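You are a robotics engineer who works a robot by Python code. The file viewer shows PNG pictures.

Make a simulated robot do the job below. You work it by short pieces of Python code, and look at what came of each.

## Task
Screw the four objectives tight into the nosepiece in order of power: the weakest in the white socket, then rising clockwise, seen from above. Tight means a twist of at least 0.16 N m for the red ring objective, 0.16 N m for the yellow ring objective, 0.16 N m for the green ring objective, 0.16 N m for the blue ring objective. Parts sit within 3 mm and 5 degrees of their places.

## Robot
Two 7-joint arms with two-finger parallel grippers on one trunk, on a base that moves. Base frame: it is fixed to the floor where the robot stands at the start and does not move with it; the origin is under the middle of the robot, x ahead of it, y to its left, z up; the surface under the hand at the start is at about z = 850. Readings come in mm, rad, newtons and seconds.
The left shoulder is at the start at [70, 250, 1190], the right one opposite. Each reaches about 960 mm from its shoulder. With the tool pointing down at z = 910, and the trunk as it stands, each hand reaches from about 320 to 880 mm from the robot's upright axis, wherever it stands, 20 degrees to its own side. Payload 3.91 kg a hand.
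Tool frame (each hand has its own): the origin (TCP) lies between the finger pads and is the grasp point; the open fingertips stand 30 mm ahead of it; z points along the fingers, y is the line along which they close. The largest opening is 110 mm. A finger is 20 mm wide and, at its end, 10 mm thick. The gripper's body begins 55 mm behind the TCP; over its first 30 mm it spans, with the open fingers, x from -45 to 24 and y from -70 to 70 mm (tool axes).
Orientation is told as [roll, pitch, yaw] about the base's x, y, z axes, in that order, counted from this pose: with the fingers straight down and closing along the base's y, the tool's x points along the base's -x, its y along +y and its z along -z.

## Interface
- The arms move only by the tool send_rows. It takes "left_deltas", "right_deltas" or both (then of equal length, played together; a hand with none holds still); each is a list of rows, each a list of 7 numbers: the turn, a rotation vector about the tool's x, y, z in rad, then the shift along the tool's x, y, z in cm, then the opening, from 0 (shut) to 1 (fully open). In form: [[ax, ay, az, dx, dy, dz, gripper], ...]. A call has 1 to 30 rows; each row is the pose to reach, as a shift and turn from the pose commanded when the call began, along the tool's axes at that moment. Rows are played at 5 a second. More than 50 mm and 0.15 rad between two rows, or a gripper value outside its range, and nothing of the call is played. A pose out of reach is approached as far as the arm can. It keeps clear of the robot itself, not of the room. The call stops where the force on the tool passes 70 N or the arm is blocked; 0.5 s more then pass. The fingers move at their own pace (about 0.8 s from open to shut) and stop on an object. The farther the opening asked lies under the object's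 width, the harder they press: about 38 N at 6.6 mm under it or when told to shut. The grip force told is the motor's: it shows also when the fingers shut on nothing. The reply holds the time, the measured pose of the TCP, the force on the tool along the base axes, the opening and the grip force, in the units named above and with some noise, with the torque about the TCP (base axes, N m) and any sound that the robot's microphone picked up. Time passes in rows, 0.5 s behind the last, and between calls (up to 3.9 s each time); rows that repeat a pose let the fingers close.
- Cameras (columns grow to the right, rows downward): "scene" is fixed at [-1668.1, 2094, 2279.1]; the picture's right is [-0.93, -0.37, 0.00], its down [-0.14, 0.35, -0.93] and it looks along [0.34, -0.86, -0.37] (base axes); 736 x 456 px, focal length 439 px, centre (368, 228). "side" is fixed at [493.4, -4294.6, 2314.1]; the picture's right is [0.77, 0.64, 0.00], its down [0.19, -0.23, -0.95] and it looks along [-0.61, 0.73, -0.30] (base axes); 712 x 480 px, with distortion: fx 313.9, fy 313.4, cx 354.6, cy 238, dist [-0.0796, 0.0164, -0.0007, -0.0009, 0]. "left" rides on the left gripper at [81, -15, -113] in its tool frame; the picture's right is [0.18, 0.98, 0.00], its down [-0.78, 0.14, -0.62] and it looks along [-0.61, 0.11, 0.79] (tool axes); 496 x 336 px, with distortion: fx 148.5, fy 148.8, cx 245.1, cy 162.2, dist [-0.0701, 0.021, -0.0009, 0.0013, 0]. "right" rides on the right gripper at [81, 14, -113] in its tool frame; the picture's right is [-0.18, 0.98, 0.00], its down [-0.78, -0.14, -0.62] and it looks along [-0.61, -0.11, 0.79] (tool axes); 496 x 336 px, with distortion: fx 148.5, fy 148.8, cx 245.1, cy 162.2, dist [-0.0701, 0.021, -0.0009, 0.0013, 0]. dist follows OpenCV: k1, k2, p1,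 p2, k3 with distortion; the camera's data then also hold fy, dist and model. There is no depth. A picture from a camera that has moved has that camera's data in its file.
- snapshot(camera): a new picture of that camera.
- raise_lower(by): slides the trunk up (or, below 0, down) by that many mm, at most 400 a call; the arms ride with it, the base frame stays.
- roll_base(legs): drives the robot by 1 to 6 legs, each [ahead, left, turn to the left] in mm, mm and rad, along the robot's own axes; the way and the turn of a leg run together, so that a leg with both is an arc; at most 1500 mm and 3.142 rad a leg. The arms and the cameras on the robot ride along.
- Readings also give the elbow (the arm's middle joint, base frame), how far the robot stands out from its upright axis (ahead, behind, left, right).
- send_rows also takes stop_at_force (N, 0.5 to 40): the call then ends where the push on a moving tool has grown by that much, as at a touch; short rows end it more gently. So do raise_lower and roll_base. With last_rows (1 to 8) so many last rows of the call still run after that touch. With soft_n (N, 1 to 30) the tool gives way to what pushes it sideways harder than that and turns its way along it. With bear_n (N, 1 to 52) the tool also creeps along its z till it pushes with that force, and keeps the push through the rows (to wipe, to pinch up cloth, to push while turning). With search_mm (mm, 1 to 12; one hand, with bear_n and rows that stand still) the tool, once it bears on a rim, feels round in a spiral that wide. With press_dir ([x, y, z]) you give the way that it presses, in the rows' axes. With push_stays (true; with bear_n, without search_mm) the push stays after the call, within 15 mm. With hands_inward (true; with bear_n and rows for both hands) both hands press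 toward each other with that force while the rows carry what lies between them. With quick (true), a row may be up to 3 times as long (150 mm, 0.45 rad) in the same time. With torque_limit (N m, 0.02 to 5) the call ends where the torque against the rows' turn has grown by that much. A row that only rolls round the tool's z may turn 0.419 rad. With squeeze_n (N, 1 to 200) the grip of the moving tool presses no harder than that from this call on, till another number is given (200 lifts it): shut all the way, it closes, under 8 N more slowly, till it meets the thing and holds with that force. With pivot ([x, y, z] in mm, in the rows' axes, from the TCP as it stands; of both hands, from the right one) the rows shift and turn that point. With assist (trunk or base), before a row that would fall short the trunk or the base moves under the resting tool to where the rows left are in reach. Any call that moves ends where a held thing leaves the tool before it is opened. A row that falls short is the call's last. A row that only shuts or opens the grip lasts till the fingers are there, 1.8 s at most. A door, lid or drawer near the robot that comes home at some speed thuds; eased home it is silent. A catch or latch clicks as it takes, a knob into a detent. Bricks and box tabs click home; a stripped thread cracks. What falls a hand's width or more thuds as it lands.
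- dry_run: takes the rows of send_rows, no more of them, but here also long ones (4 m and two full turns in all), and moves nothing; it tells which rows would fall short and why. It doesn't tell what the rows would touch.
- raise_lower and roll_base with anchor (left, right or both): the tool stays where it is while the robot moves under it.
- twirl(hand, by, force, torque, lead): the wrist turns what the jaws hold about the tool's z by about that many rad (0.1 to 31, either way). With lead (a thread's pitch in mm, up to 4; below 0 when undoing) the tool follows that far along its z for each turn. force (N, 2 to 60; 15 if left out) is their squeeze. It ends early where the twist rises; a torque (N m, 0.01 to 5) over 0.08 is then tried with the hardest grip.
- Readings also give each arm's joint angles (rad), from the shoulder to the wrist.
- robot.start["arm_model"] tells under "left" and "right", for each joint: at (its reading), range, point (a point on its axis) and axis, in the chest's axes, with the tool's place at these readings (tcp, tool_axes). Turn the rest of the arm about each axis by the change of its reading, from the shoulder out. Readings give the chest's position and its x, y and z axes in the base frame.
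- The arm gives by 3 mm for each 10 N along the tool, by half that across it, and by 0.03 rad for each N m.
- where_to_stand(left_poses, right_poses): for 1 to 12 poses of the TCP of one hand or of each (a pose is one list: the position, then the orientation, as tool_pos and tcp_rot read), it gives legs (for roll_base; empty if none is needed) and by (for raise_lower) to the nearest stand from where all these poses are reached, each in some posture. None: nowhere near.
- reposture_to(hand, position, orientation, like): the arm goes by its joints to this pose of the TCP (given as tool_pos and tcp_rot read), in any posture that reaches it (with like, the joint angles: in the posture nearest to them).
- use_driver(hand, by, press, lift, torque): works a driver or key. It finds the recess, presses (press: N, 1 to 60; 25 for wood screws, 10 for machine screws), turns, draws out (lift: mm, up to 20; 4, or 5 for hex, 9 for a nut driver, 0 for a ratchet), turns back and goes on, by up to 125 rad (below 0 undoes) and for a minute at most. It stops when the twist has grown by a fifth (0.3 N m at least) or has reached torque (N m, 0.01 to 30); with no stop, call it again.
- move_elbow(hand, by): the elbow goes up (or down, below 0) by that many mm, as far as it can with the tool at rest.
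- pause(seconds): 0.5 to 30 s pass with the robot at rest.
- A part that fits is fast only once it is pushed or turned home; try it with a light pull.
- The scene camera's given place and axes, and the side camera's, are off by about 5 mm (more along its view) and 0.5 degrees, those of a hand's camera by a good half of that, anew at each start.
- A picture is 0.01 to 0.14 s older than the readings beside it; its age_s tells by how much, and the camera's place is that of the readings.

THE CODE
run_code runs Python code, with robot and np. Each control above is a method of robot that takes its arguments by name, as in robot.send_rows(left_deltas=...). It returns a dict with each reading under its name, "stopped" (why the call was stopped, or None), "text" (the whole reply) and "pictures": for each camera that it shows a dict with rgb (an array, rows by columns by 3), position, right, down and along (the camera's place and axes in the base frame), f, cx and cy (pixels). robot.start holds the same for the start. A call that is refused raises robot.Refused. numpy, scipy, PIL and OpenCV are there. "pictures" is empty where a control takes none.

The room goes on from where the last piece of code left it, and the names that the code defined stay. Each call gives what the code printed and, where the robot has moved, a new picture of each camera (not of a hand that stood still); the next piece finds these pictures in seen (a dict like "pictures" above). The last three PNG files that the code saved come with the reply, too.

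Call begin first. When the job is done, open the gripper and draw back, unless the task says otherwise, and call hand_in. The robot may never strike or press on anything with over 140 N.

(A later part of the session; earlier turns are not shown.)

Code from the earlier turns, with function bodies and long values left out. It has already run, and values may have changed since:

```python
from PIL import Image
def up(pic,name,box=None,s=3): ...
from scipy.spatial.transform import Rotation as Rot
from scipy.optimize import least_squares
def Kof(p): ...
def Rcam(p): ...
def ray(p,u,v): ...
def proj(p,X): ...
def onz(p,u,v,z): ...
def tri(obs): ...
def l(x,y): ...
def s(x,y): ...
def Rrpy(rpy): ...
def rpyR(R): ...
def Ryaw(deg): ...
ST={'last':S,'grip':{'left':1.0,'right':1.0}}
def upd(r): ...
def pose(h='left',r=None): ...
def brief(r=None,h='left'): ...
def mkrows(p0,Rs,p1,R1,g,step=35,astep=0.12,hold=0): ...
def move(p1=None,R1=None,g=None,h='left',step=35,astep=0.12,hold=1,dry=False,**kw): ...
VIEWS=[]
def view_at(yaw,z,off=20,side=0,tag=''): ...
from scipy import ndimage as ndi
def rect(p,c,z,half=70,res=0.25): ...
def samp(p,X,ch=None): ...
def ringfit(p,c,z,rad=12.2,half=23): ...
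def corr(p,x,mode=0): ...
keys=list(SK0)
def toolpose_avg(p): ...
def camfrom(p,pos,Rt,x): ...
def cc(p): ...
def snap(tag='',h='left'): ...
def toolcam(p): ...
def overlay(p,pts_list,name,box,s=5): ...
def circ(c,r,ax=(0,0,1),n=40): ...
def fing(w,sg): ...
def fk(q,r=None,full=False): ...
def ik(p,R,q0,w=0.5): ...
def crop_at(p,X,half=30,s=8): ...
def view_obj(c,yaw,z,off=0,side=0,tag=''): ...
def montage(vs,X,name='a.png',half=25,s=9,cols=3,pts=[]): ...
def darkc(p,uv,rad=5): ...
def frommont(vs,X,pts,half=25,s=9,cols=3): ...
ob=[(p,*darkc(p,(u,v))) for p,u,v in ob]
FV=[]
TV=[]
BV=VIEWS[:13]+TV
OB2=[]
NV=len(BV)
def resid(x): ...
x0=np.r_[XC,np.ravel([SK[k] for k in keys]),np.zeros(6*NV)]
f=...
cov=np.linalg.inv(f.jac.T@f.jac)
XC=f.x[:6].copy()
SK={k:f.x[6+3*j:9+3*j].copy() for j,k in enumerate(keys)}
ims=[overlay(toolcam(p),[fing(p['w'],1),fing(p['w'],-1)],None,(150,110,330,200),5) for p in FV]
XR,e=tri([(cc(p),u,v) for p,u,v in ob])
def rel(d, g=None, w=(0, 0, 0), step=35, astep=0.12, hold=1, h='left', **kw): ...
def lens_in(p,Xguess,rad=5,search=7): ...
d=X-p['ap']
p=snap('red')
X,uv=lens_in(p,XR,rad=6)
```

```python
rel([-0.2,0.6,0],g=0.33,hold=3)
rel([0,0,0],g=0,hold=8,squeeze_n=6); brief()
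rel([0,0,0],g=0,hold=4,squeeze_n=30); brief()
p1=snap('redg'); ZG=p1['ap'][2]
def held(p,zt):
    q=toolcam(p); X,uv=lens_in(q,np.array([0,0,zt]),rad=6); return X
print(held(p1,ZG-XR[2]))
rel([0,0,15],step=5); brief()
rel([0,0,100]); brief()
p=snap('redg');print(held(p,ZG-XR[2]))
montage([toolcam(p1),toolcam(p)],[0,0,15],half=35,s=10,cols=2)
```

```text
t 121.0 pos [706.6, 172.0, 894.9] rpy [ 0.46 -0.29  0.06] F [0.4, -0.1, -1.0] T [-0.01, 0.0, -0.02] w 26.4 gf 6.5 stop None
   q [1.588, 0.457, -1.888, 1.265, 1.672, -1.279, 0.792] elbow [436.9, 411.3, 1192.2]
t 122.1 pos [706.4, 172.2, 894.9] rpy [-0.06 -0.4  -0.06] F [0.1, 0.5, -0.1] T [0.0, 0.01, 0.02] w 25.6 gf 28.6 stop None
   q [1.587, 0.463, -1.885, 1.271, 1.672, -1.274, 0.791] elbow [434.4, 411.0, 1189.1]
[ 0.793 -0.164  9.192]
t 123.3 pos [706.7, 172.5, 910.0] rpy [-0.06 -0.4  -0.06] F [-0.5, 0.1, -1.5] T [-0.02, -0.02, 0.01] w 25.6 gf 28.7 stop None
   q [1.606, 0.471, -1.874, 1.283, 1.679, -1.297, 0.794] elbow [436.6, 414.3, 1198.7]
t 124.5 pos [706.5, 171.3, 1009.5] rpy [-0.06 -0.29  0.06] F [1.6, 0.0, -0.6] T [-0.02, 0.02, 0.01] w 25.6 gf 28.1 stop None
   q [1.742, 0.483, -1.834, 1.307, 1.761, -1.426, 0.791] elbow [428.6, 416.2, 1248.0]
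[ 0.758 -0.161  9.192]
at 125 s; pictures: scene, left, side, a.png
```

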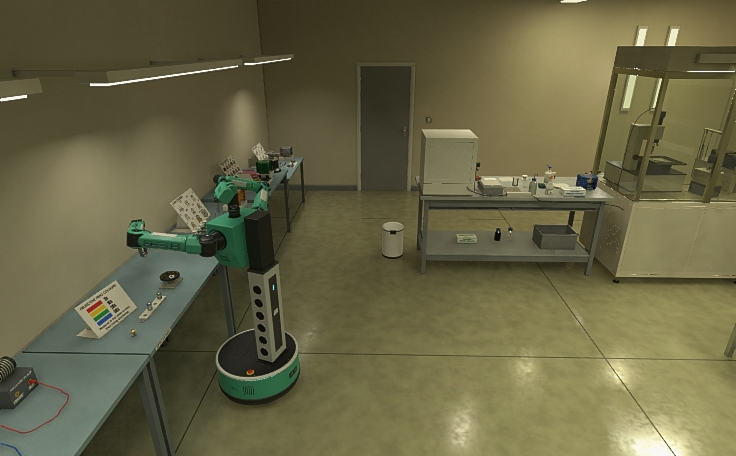

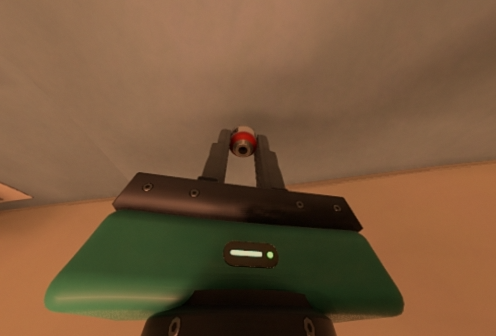

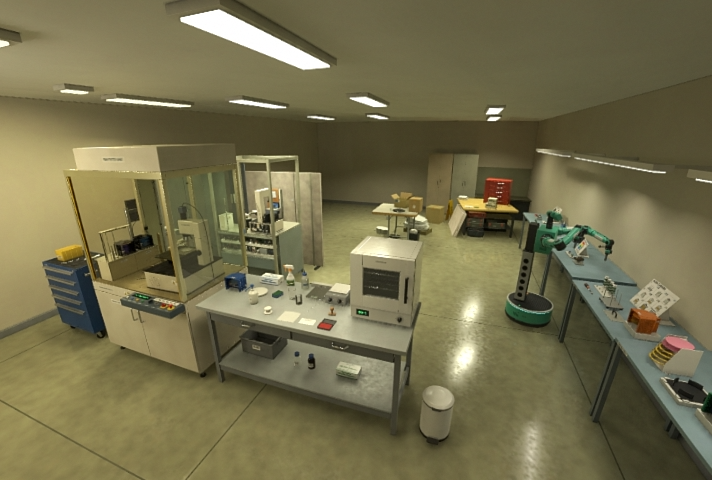

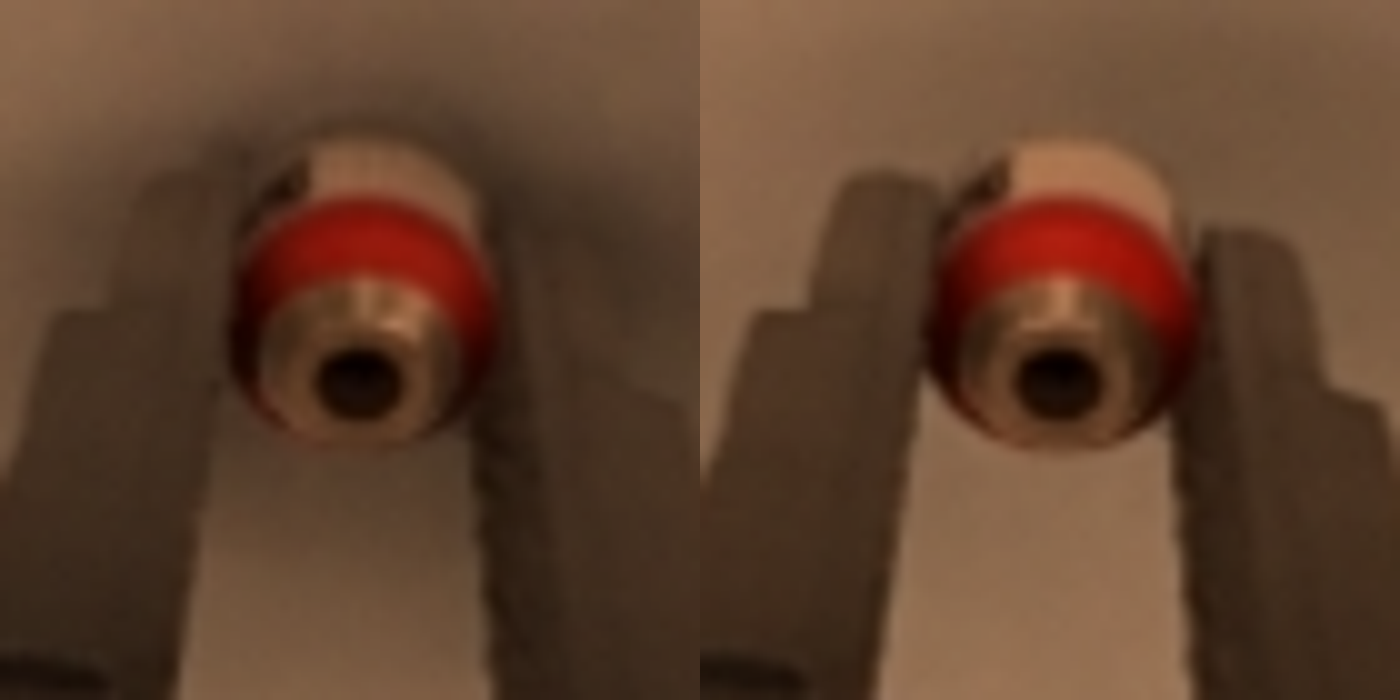

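```python
def sock_off(p,ks):
    ds=[]
    for k in ks:
        X,ri,ro,sc=ringfit(p,SK[k][:2],SK[k][2],half=18); ds.append(X-SK[k]); print('  ',k,(X-SK[k])[:2],round(ri,1),round(ro,1),round(sc,2))
    return np.array(ds)
move([520,230,1030],Ryaw(0))
move([SK['W'][0],SK['W'][1],1010],Ryaw(0))
move([SK['W'][0],SK['W'][1],980],Ryaw(0),hold=3); brief()
p=snap('W'); ds=sock_off(p,keys); print(p['ap'],np.degrees(rpyR(p['aR'])))
montage([p],SK['W']+[25,0,0],half=60,s=8,cols=1,pts=[circ(SK[k],r_) for k in keys for r_ in (10,14.8)])
```

```text
t 128.6 pos [400.1, 253.2, 982.1] rpy [ 0.29 -0.06 -0.06] F [0.4, -0.8, -1.1] T [0.04, 0.01, 0.03] w 25.6 gf 28.9 stop None
   q [1.859, 1.079, -1.936, 2.374, 1.581, -1.4, 1.267] elbow [270.5, 592.8, 1234.7]
   W [0.811 0.348] 11.5 15.1 0.42
   A [0.142 0.139] 10.0 14.7 0.9
   B [-4.465 -1.636] 10.0 13.5 0.1
   C [ 0.835 -0.136] 9.9 14.0 0.54
[400.829 252.814 981.535] [ 0.293 -0.065 -0.105]
at 129 s; pictures: scene, left, side, a.png
```

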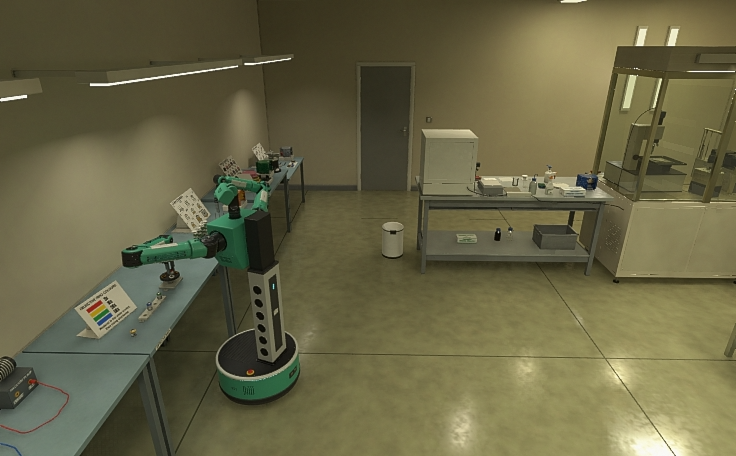

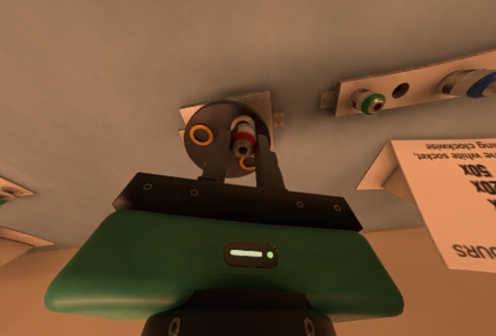

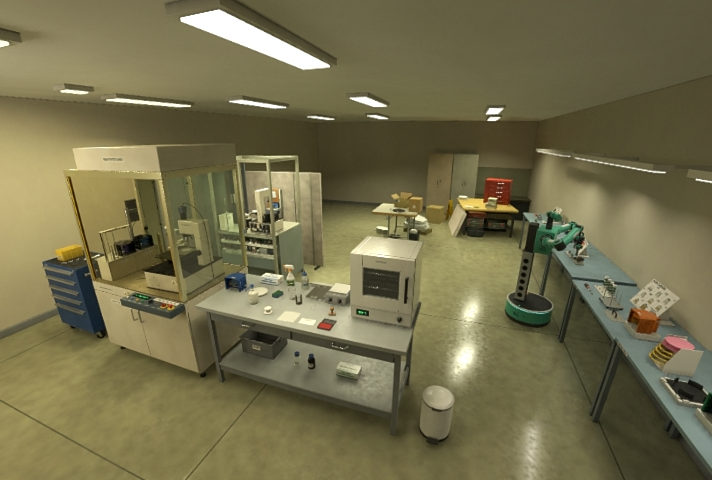

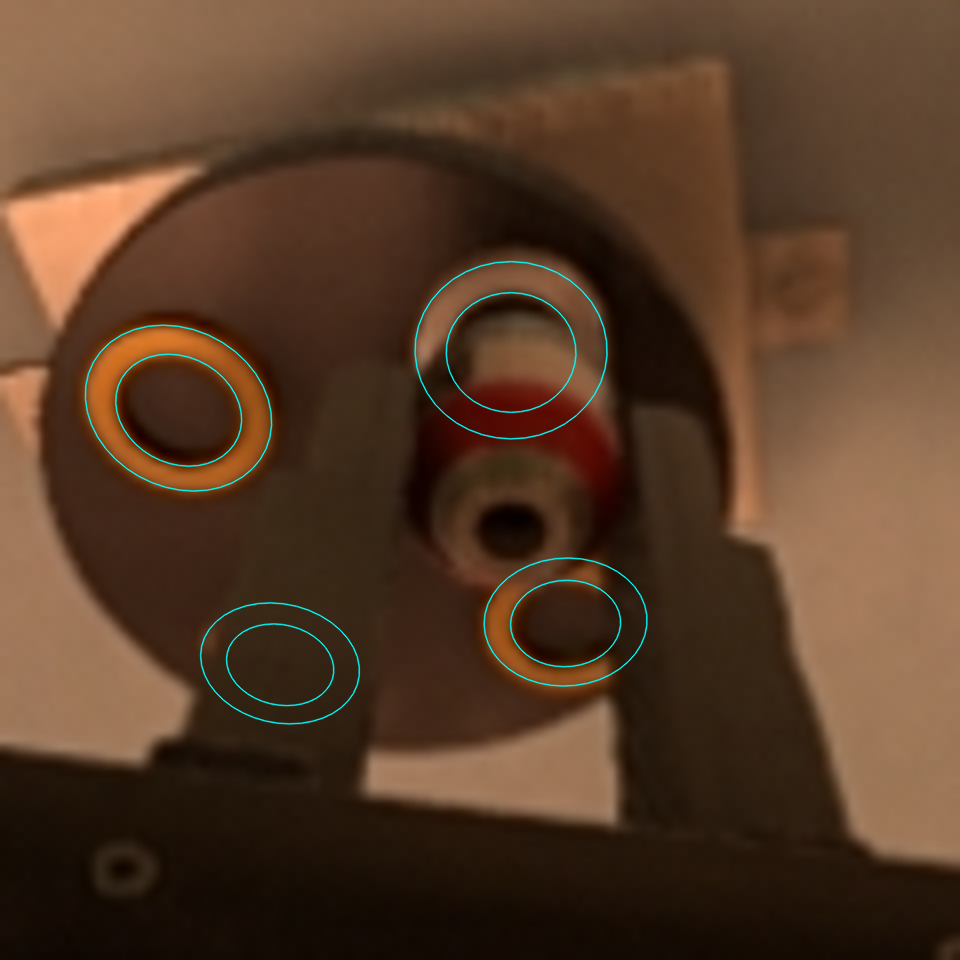

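```python
rel([1.1,0,-10],w=(np.radians(-0.2),0,0),step=5,hold=3); brief()
p=snap('W'); ds=sock_off(p,['A']); print(p['ap'],np.degrees(rpyR(p['aR'])), 'socket-tool',SK['W']+ds[0]-p['ap'])
r=rel([0,0,-16],step=0.7,hold=0,stop_at_force=3); brief()
r=upd(robot.pause(seconds=1)); brief(); print(r['left_mean force'])
p=snap('W'); ds=sock_off(p,['A']); print(p['ap'], 'socket-tool',SK['W']+ds[0]-p['ap'],held(p,ZG-XR[2]))
montage([p],SK['W']+[25,0,0],half=60,s=8,cols=1)
```

```text
t 129.9 pos [401.6, 252.9, 971.2] rpy [-0.17 -0.11 -0.11] F [-0.1, -0.3, -0.4] T [-0.02, 0.02, -0.03] w 25.6 gf 28.2 stop None
   q [1.836, 1.082, -1.944, 2.368, 1.555, -1.381, 1.265] elbow [268.2, 593.8, 1230.8]
   A [ 0.148 -0.251] 10.0 14.6 0.89
[402.703 252.433 970.232] [-0.198 -0.151 -0.03 ] socket-tool [ -1.106  -0.058 -48.147]
STOPPED stopped in row 10 (left hand): the force on the tool changed by as much as was asked; the commanded pose now lies on the row's line, as far along as the tool got
t 132.4 pos [402.3, 253.3, 964.3] rpy [-0.11 -0.34  0.  ] F [3.2, 1.0, -2.9] T [0.09, -0.1, -0.02] w 25.6 gf 28.6 stop stopped in row 10 (left hand): the force on the tool changed by as much as was asked; the commanded pose now lies on the row's line, as far along as the tool got
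   q [1.822, 1.079, -1.95, 2.368, 1.534, -1.374, 1.272] elbow [270.9, 594.1, 1227.0]
t 133.4 pos [402.3, 253.3, 964.3] rpy [-0.11 -0.34  0.  ] F [2.5, 1.1, -3.2] T [0.08, -0.06, 0.01] w 25.6 gf 29.0 stop None
   q [1.822, 1.079, -1.95, 2.368, 1.534, -1.374, 1.272] elbow [270.9, 594.1, 1227.0]
[2.78, 1.64, -3.33]
   A [ 0.407 -0.408] 10.0 14.7 0.87
[402.887 252.552 964.624] socket-tool [ -1.03   -0.333 -42.539] [ 0.94  -0.287  9.192]
at 133 s; pictures: scene, left, side, a.png
```

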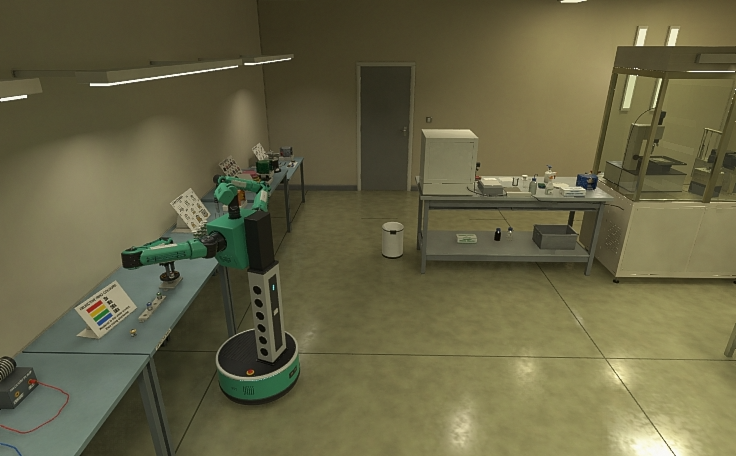

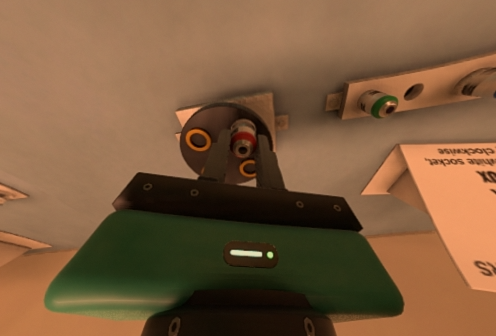

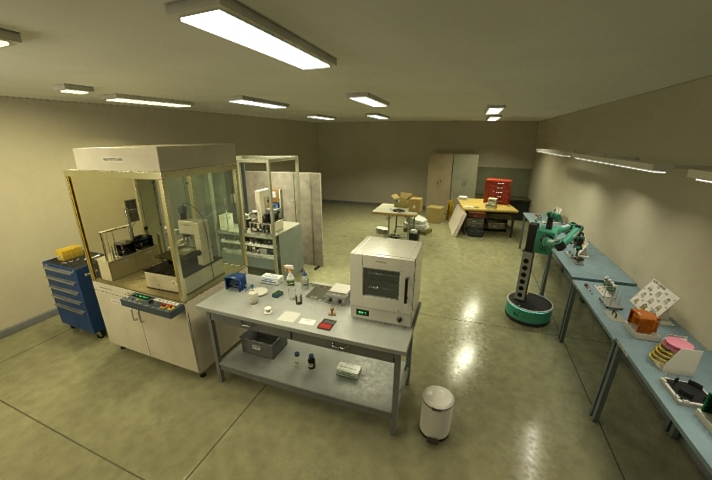

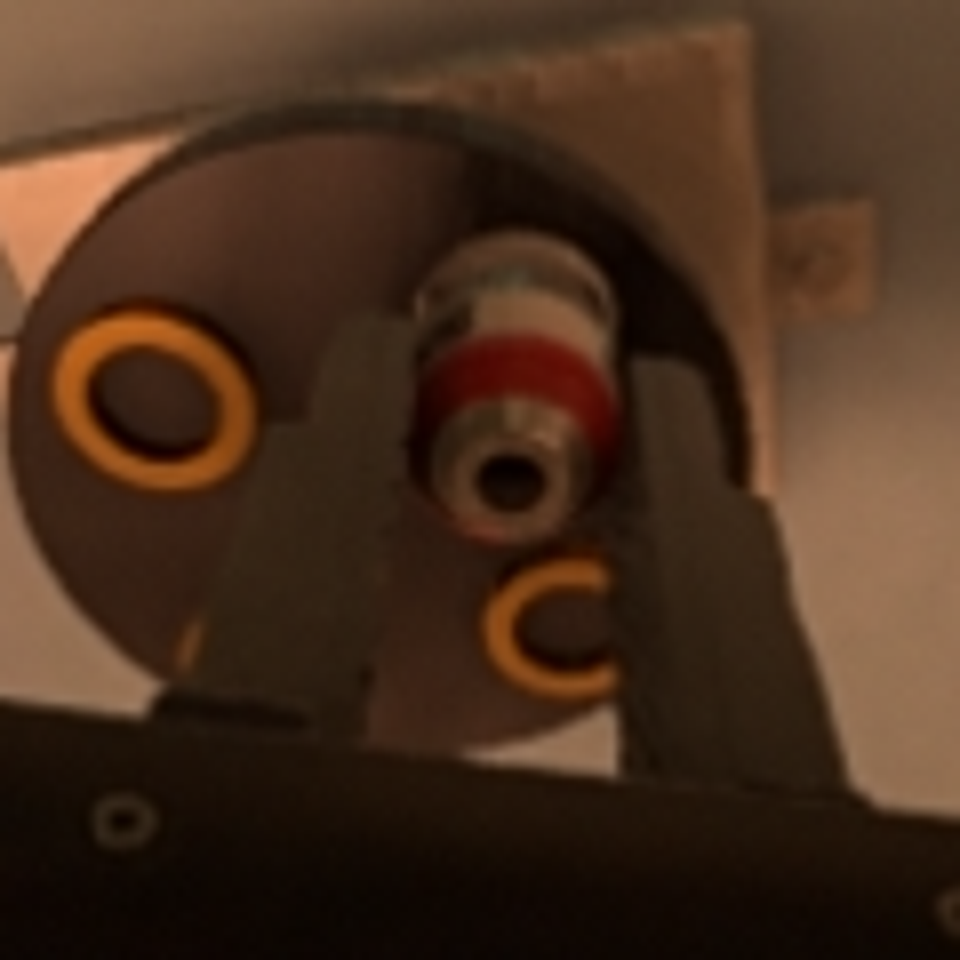

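```python
def turn(ang,step=0.2,g=0,lead=0,hold=2,**kw):
    n=int(np.ceil(abs(ang)/step)); rows=[[0,0,ang*i/n,0,0,lead*ang*i/n/(2*np.pi)/10,g] for i in range(1,n+1)]
    rows+= [rows[-1]]*hold
    r=upd(robot.send_rows(left_deltas=rows,**kw)); ST['grip']['left']=g
    return r
def extra(r):
    for ln in r['text'].split('\n'):
        if not ln.startswith(('left_','right_','trunk','robot x','stands','chest','clock','right joints')) or 'left_mean' in ln: print('   |',ln)
rel([0.4,0.25,0],hold=3); brief(); extra(ST['last'])
for i in range(3):
    r=turn(0.8,bear_n=2,torque_limit=0.12,pivot=[0.6,0,0],hold=3); brief(); extra(r)
    if r['stopped']: break
```

```text
t 134.3 pos [402.3, 253.3, 964.3] rpy [-0.11 -0.34  0.  ] F [3.0, 1.5, -3.7] T [0.09, -0.1, 0.01] w 25.6 gf 28.5 stop None
   q [1.822, 1.079, -1.95, 2.368, 1.534, -1.374, 1.272] elbow [270.9, 594.1, 1227.0]
   | left_mean force: [3.13, 1.57, -3.21]
   | left joints allow a turn about the tool's z of: [4.189, -1.745]
t 135.9 pos [401.9, 251.2, 964.9] rpy [ -0.11  -0.17 -45.95] F [0.1, 1.7, 2.2] T [0.03, 0.01, 0.03] w 25.6 gf 28.2 stop None
   q [1.794, 1.08, -1.92, 2.365, 1.534, -1.388, 0.468] elbow [269.3, 593.9, 1224.3]
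   | left_mean force: [1.14, 1.27, 1.39]
   | left joints allow a turn about the tool's z of: [3.491, -2.443]
t 137.5 pos [401.7, 251.8, 965.1] rpy [ -0.06   0.   -91.73] F [0.5, 1.7, 1.6] T [0.03, -0.01, -0.05] w 25.6 gf 28.0 stop None
   q [1.768, 1.082, -1.89, 2.365, 1.532, -1.401, -0.332] elbow [270.1, 596.7, 1220.2]
   | left_mean force: [0.01, 1.08, 1.99]
   | left joints allow a turn about the tool's z of: [2.618, -3.316]
t 139.1 pos [400.3, 251.9, 964.9] rpy [  -0.11   -0.06 -137.4 ] F [-0.1, 2.4, 2.0] T [-0.02, -0.04, -0.02] w 25.6 gf 28.4 stop None
   q [1.744, 1.086, -1.862, 2.367, 1.529, -1.417, -1.124] elbow [271.4, 593.0, 1215.6]
   | left_mean force: [-0.62, 1.78, 1.21]
   | left joints allow a turn about the tool's z of: [1.745, -4.014]
at 139 s; pictures: scene, left, side
```

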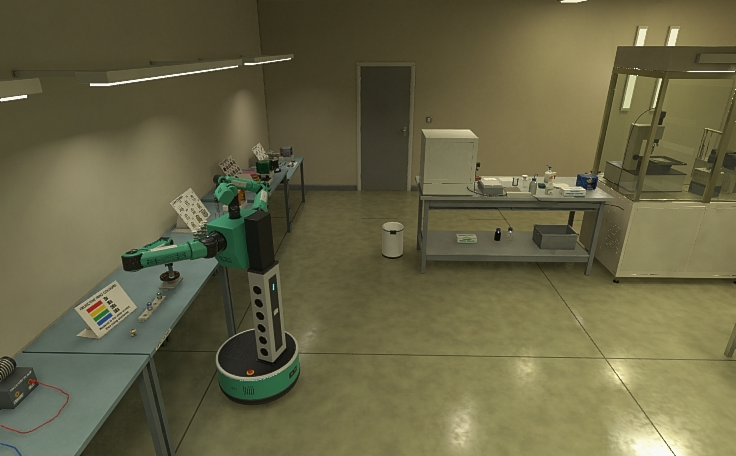

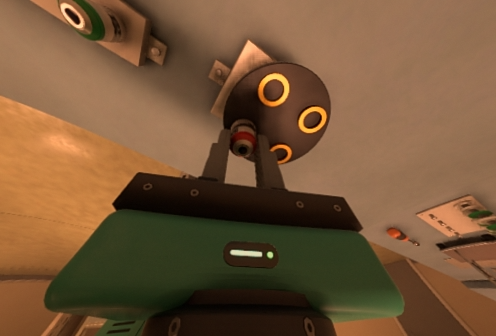

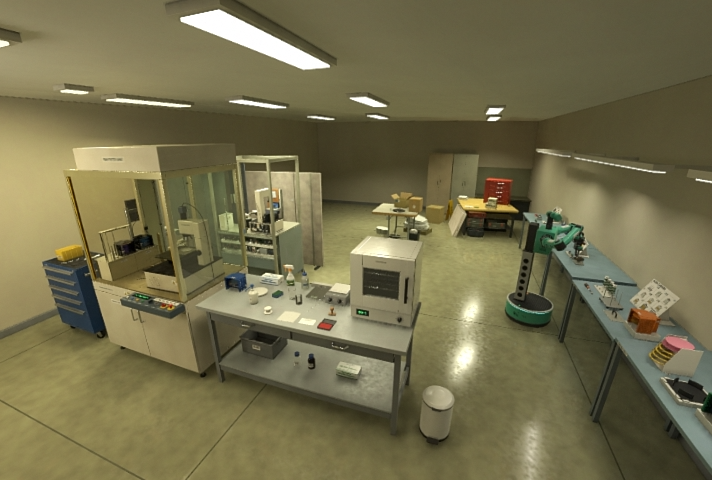

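```python
def locate(p,ks,minsc=0.72,verbose=True):
    # true tool pose from the free rings seen
    ob=[]
    for k in ks:
        X,ri,ro,sc=ringfit(p,SK[k][:2],SK[k][2],half=18)
        if sc>minsc and abs(ri-9.95)<.5 and abs(ro-14.75)<.5: ob.append((k,proj(p,X)[0]))
    def f(x):
        q=dict(p);q['position']=p['position']+x
        return np.r_[np.ravel([proj(q,SK[k])[0]-uv for k,uv in ob])/.1,x/.8]
    x=least_squares(f,np.zeros(3)).x
    if verbose: print('   rings',[o[0] for o in ob],'tool',p['ap']+x,'corr',x)
    return p['ap']+x
p=snap('W'); locate(p,'ABC'); print(held(p,ZG-XR[2]))
r=turn(1.2,bear_n=2,torque_limit=0.12,pivot=[0.6,0,0],hold=3); brief(); extra(r)
p=snap('W'); locate(p,'ABC'); print(held(p,ZG-XR[2]))
r=rel([0,0,2.0],step=.5,hold=3,stop_at_force=6); brief(); extra(r)
p=snap('W'); locate(p,'ABC'); print(held(p,ZG-XR[2]))
```

```text
rings ['B', 'C'] tool [400.616 251.513 963.833] corr [-0.426  0.131  0.088]
[ 0.632 -0.407  9.192]
t 141.1 pos [400.4, 253.0, 965.5] rpy [  0.     0.   153.61] F [0.0, 2.2, 2.5] T [0.16, 0.01, -0.03] w 25.6 gf 28.3 stop None
   q [1.709, 1.096, -1.824, 2.37, 1.518, -1.435, -2.335] elbow [270.0, 597.2, 1206.7]
   | left_mean force: [-0.52, 1.69, 1.33]
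   | left joints allow a turn about the tool's z of: [0.524, -5.236]
   rings ['A', 'B', 'C'] tool [400.221 253.122 963.842] corr [-0.463  0.24  -1.16 ]
[ 0.438 -0.199  9.192]
STOPPED stopped in row 7 (left hand): the force on the tool changed by as much as was asked; the commanded pose now lies on the row's line, as far along as the tool got
t 143.4 pos [400.4, 253.0, 965.5] rpy [  0.    -0.11 153.67] F [-0.9, 1.0, -1.3] T [0.03, -0.01, -0.01] w 25.6 gf 28.3 stop stopped in row 7 (left hand): the force on the tool changed by as much as was asked; the commanded pose now lies on the row's line, as far along as the tool got
   q [1.707, 1.096, -1.822, 2.37, 1.52, -1.435, -2.332] elbow [270.0, 597.2, 1206.7]
   | left_mean force: [-0.52, 0.9, -4.53]
   | left joints allow a turn about the tool's z of: [0.524, -5.236]
   | stopped in row 7 (left hand): the force on the tool changed by as much as was asked; the commanded pose now lies on the row's line, as far along as the tool got
   rings ['A', 'B', 'C'] tool [400.274 253.102 963.864] corr [-0.377  0.181 -1.194]
[ 0.501 -0.153  9.192]
at 143 s; pictures: scene, left, side
```

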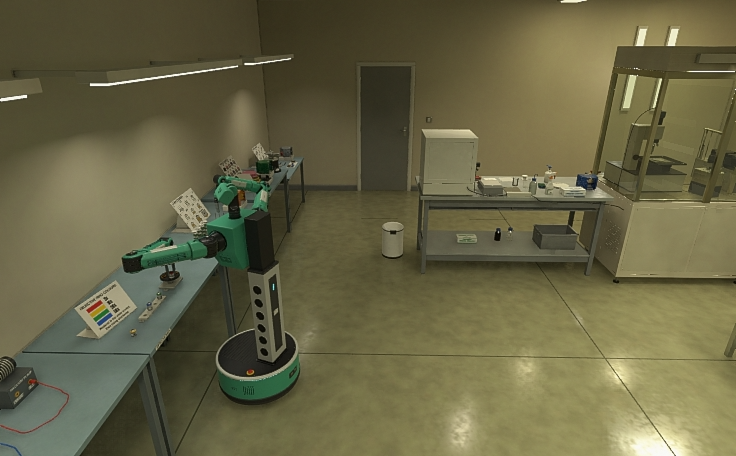

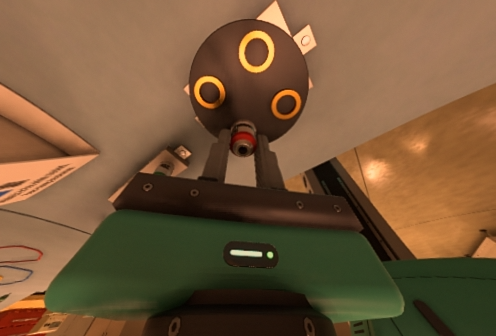

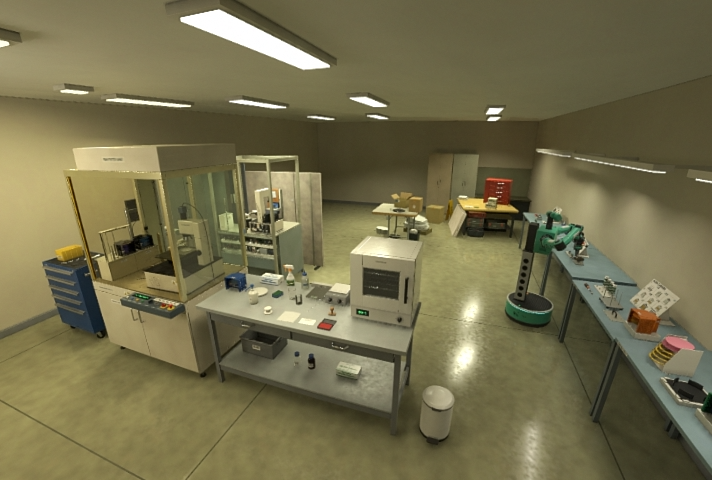

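```python
rel([0,0,-0.5],hold=1)
rel([0,0,0],g=0.34,hold=5); brief()
r=turn(-3.6,step=.35,g=0.34); brief()
p=snap('W'); t=locate(p,'ABC'); 
rel([*(SK['W']-t)[:2],0],hold=3); brief()
p=snap('W'); t=locate(p,'ABC'); print(np.degrees(rpyR(p['aR'])))
def top_of(p,t,k,z0):
    q=dict(p); q['position']=p['position']+(t-p['ap'])
    X,uv=lens_in(q,np.r_[SK[k][:2],z0],rad=6,search=9)
    o,rr=ray(q,*uv); s_=(SK[k][:2]-o[:2])@rr[:2]/(rr[:2]@rr[:2]); Y=o+s_*rr
    return Y[2],np.linalg.norm(Y[:2]-SK[k][:2])
print('top',top_of(p,t,'W',955))
montage([p],SK['W']+[25,0,0],half=60,s=8,cols=1)
```

```text
t 145.4 pos [400.3, 253.0, 965.2] rpy [  0.11  -0.11 153.67] F [0.2, 0.3, 0.0] T [-0.01, -0.05, 0.02] w 37.6 gf 0.0 stop None
   q [1.707, 1.096, -1.822, 2.368, 1.52, -1.435, -2.334] elbow [270.0, 597.2, 1206.7]
t 148.5 pos [399.8, 254.3, 963.8] rpy [ 0.06  0.34 -0.17] F [-0.4, 0.7, -0.6] T [0.01, 0.0, 0.01] w 37.6 gf 0.0 stop None
   q [1.684, 1.094, -1.801, 2.367, 1.515, -1.445, 1.267] elbow [270.5, 598.6, 1201.4]
   rings ['A', 'C'] tool [401.245 253.192 962.405] corr [ 0.99  -0.48  -0.423]
t 149.3 pos [400.0, 253.8, 964.2] rpy [ 0.06  0.23 -0.23] F [0.6, 0.1, 0.2] T [-0.02, 0.01, -0.01] w 37.6 gf 0.0 stop None
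   q [1.686, 1.094, -1.801, 2.367, 1.517, -1.445, 1.267] elbow [267.7, 597.9, 1202.8]
   rings ['A', 'C'] tool [401.391 252.609 962.949] corr [ 0.861 -0.618 -0.327]
[ 0.129  0.201 -0.213]
top (np.float64(954.7639092879676), np.float64(0.05771039510569762))
at 149 s; pictures: scene, left, side, a.png
```

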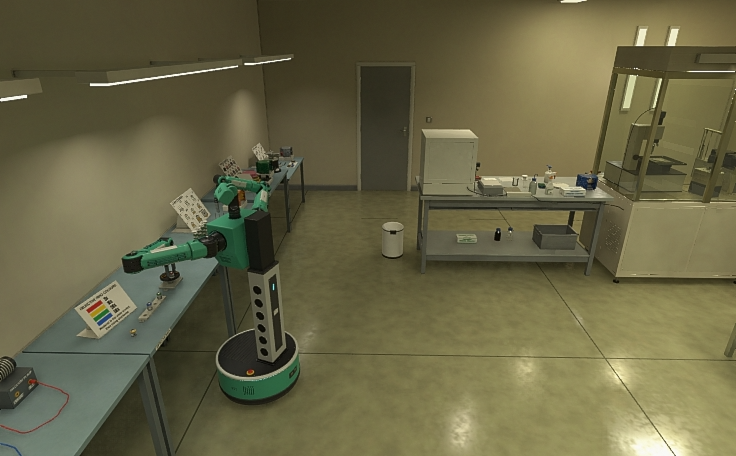

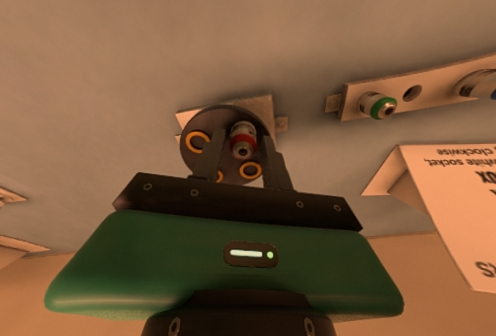

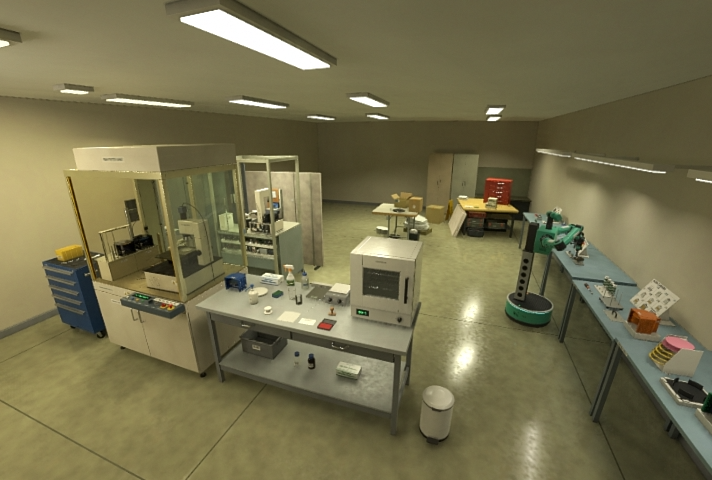

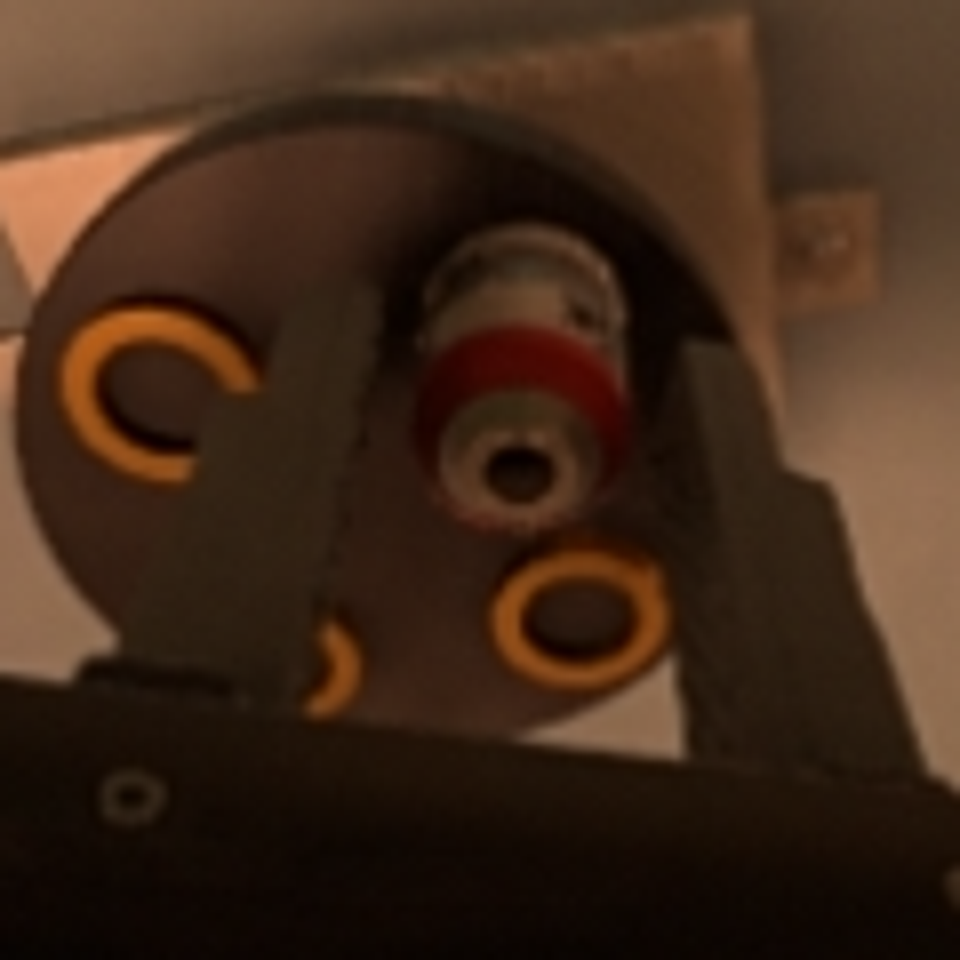

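```python
def tw(by,force=10,torque=0.08,lead=0.7):
    r=upd(robot.twirl(hand='left',by=by,force=force,torque=torque,lead=lead)); ST['grip']['left']=r['left_grip_width']/110
    brief(); extra(r); return r
r=tw(6.28)
p=snap('W'); t=locate(p,'ABC');print('top',top_of(p,t,'W',954))
montage([p],SK['W']+[0,0,10],half=60,s=8,cols=1)
```

```text
t 167.5 pos [400.1, 253.1, 962.4] rpy [ -0.11   0.11 179.79] F [0.3, -0.7, -0.2] T [0.02, -0.02, -0.03] w 41.4 gf 0.0 stop None
   q [1.306, 1.098, -1.377, 2.368, 1.452, -1.625, -1.892] elbow [262.2, 599.1, 1136.8]
   | left_mean force: [-0.09, -0.24, 0.22]
   | fingers rolled: 6.283
   | strokes: 3
   rings ['A', 'B', 'C'] tool [401.154 252.159 961.921] corr [ 0.037 -0.575 -0.086]
top (np.float64(954.4767910311784), np.float64(0.037148093037837907))
at 168 s; pictures: scene, left, side, a.png
```

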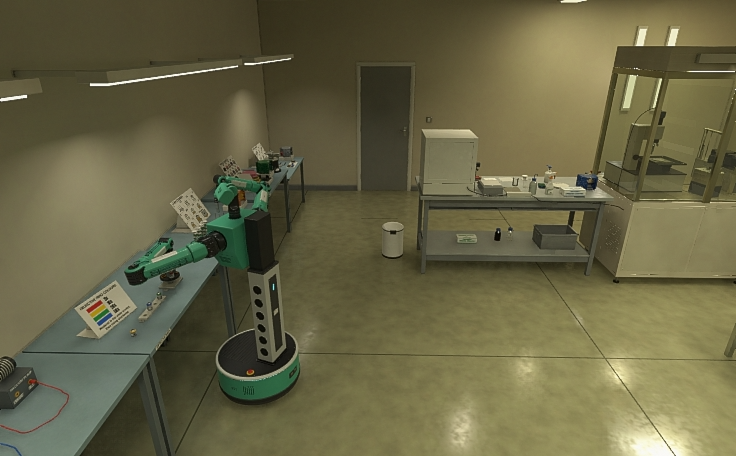

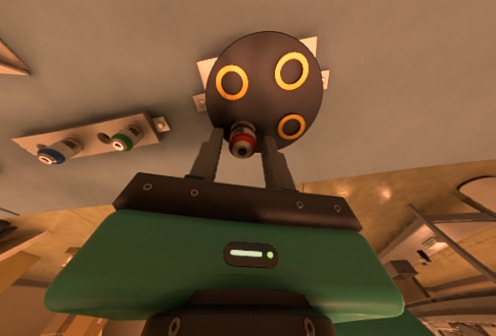

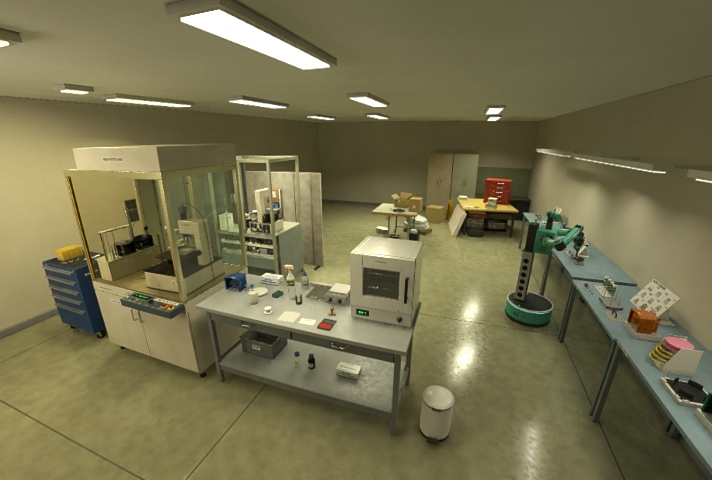

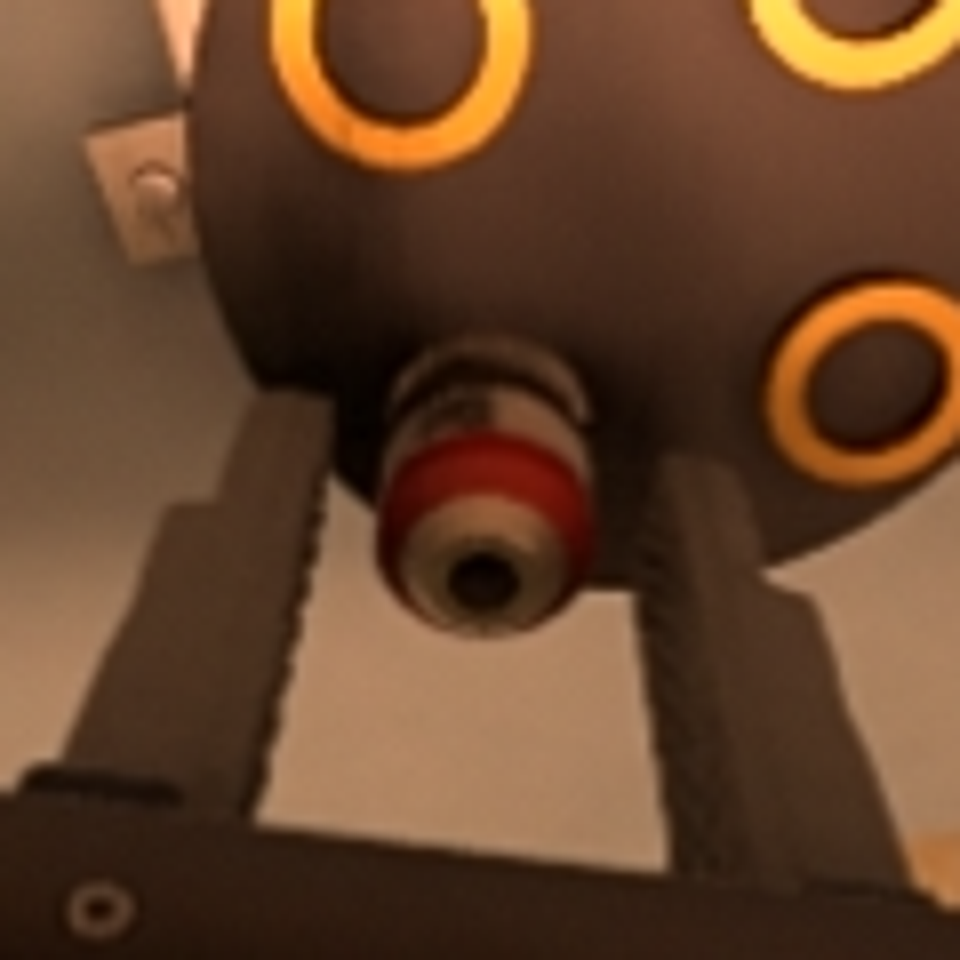

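```python
r=upd(robot.move_elbow(hand='left',by=120)); brief(); extra(r)
p=snap('W'); t=locate(p,'ABC');print('top',top_of(p,t,'W',954))
r=tw(12.56)
p=snap('W'); t=locate(p,'ABC');print('top',top_of(p,t,'W',953))
montage([p],SK['W']+[0,0,10],half=60,s=8,cols=1)
```

```text
t 169.4 pos [400.1, 253.2, 962.4] rpy [  0.     0.11 179.79] F [0.5, 0.3, -0.5] T [0.03, 0.01, 0.0] w 41.4 gf 0.1 stop None
   q [1.946, 1.044, -2.103, 2.368, 1.553, -1.297, -1.869] elbow [276.1, 585.8, 1255.5]
   rings ['A', 'B', 'C'] tool [401.205 252.215 961.904] corr [ 0.135 -0.548 -0.11 ]
top (np.float64(954.532863749884), np.float64(0.012551734577621715))
t 213.9 pos [399.5, 252.9, 961.8] rpy [   0.29    0.06 -179.97] F [-0.8, 0.1, 0.3] T [0.01, -0.03, 0.01] w 41.4 gf 0.1 stop None
   q [1.134, 1.08, -1.183, 2.368, 1.426, -1.707, -1.902] elbow [256.9, 590.7, 1102.8]
   | left_mean force: [-0.17, 0.43, 0.13]
   | fingers rolled: 12.566
   | strokes: 5
   rings ['A', 'B', 'C'] tool [400.907 252.63  960.841] corr [ 0.41   0.531 -0.166]
top (np.float64(953.3324794100602), np.float64(0.1350626367002345))
at 214 s; pictures: scene, side, a.png
```

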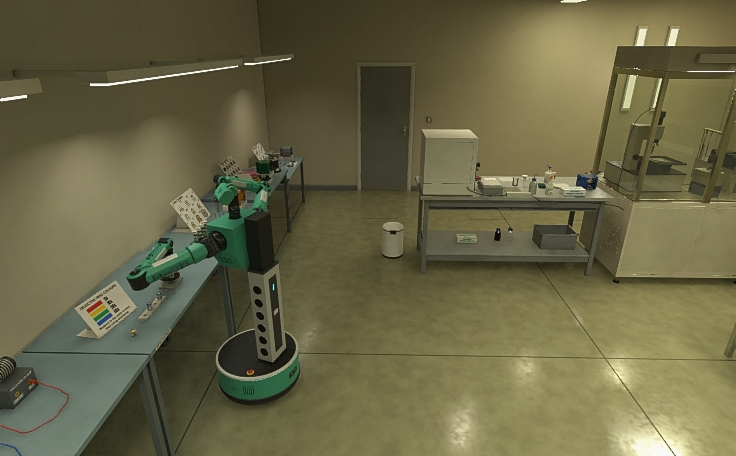

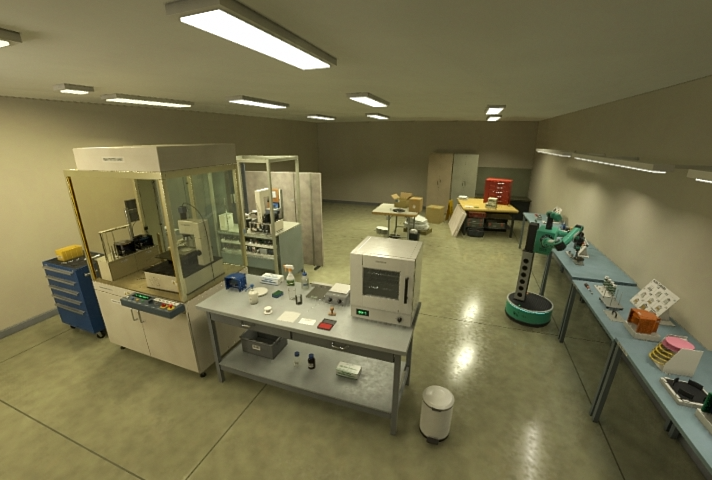

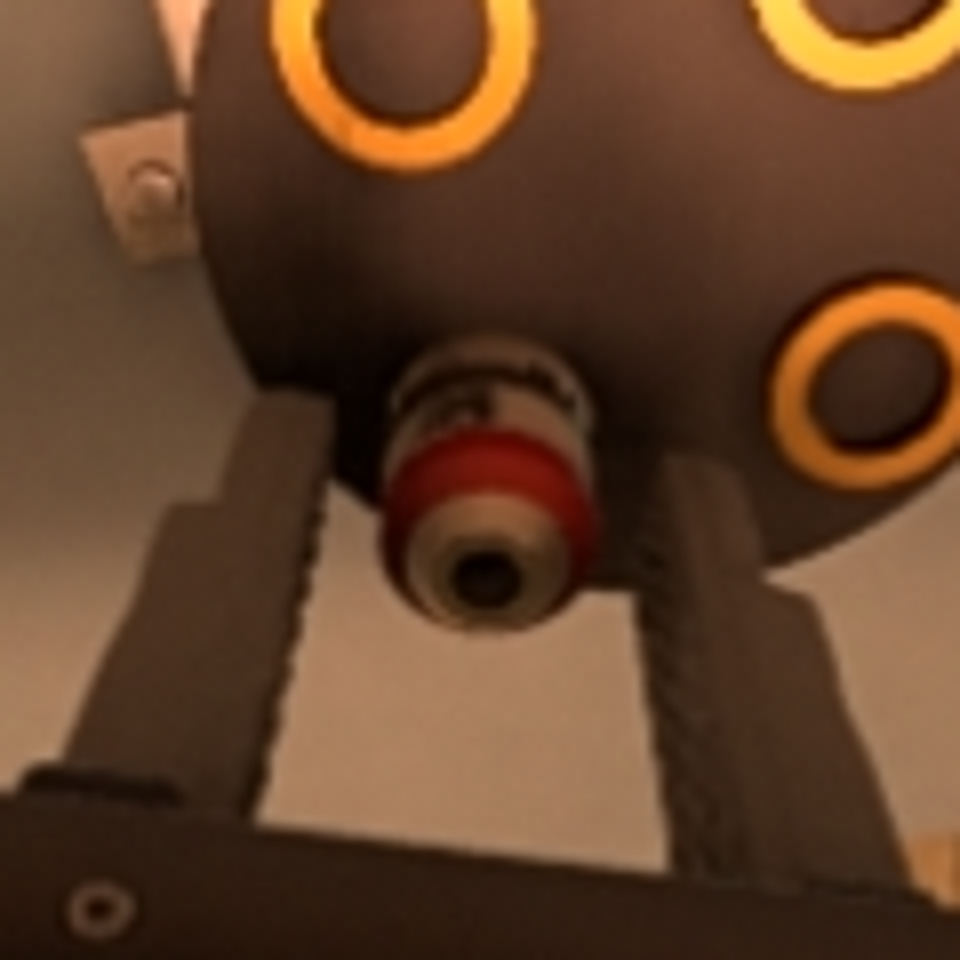

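```python
def elbow_up(z=1250):
    e=ST['last']['left_elbow'][2]
    if z-e>25: upd(robot.move_elbow(hand='left',by=float(z-e)))
for i in range(2):
    elbow_up()
    r=tw(12.56)
    p=snap('W'); t=locate(p,'ABC');print('top',top_of(p,t,'W',t[2]-8))
    if r['stopped'] or r['fingers rolled']<12.4: break
montage([p],SK['W']+[0,0,10],half=60,s=8,cols=1)
```

```text
t 236.6 pos [401.1, 251.8, 961.9] rpy [ -0.46  -0.4  -83.02] F [-0.4, 0.1, -0.3] T [-0.01, -0.01, 0.02] w 41.3 gf 0.2 stop the twist at the wrist rose to the torque asked for
   q [1.602, 1.101, -1.714, 2.361, 1.506, -1.475, -0.188] elbow [269.6, 595.9, 1185.9]
   | left_mean force: [0.0, -0.28, -0.15]
   | fingers rolled: 2.077
   | strokes: 3
   | stopped: the twist at the wrist rose to the torque asked for
   rings ['A', 'C'] tool [402.127 251.31  961.249] corr [-0.009 -0.304 -0.276]
top (np.float64(952.9755082638002), np.float64(1.2966844502085457))
at 237 s; pictures: scene, left, side, a.png
```

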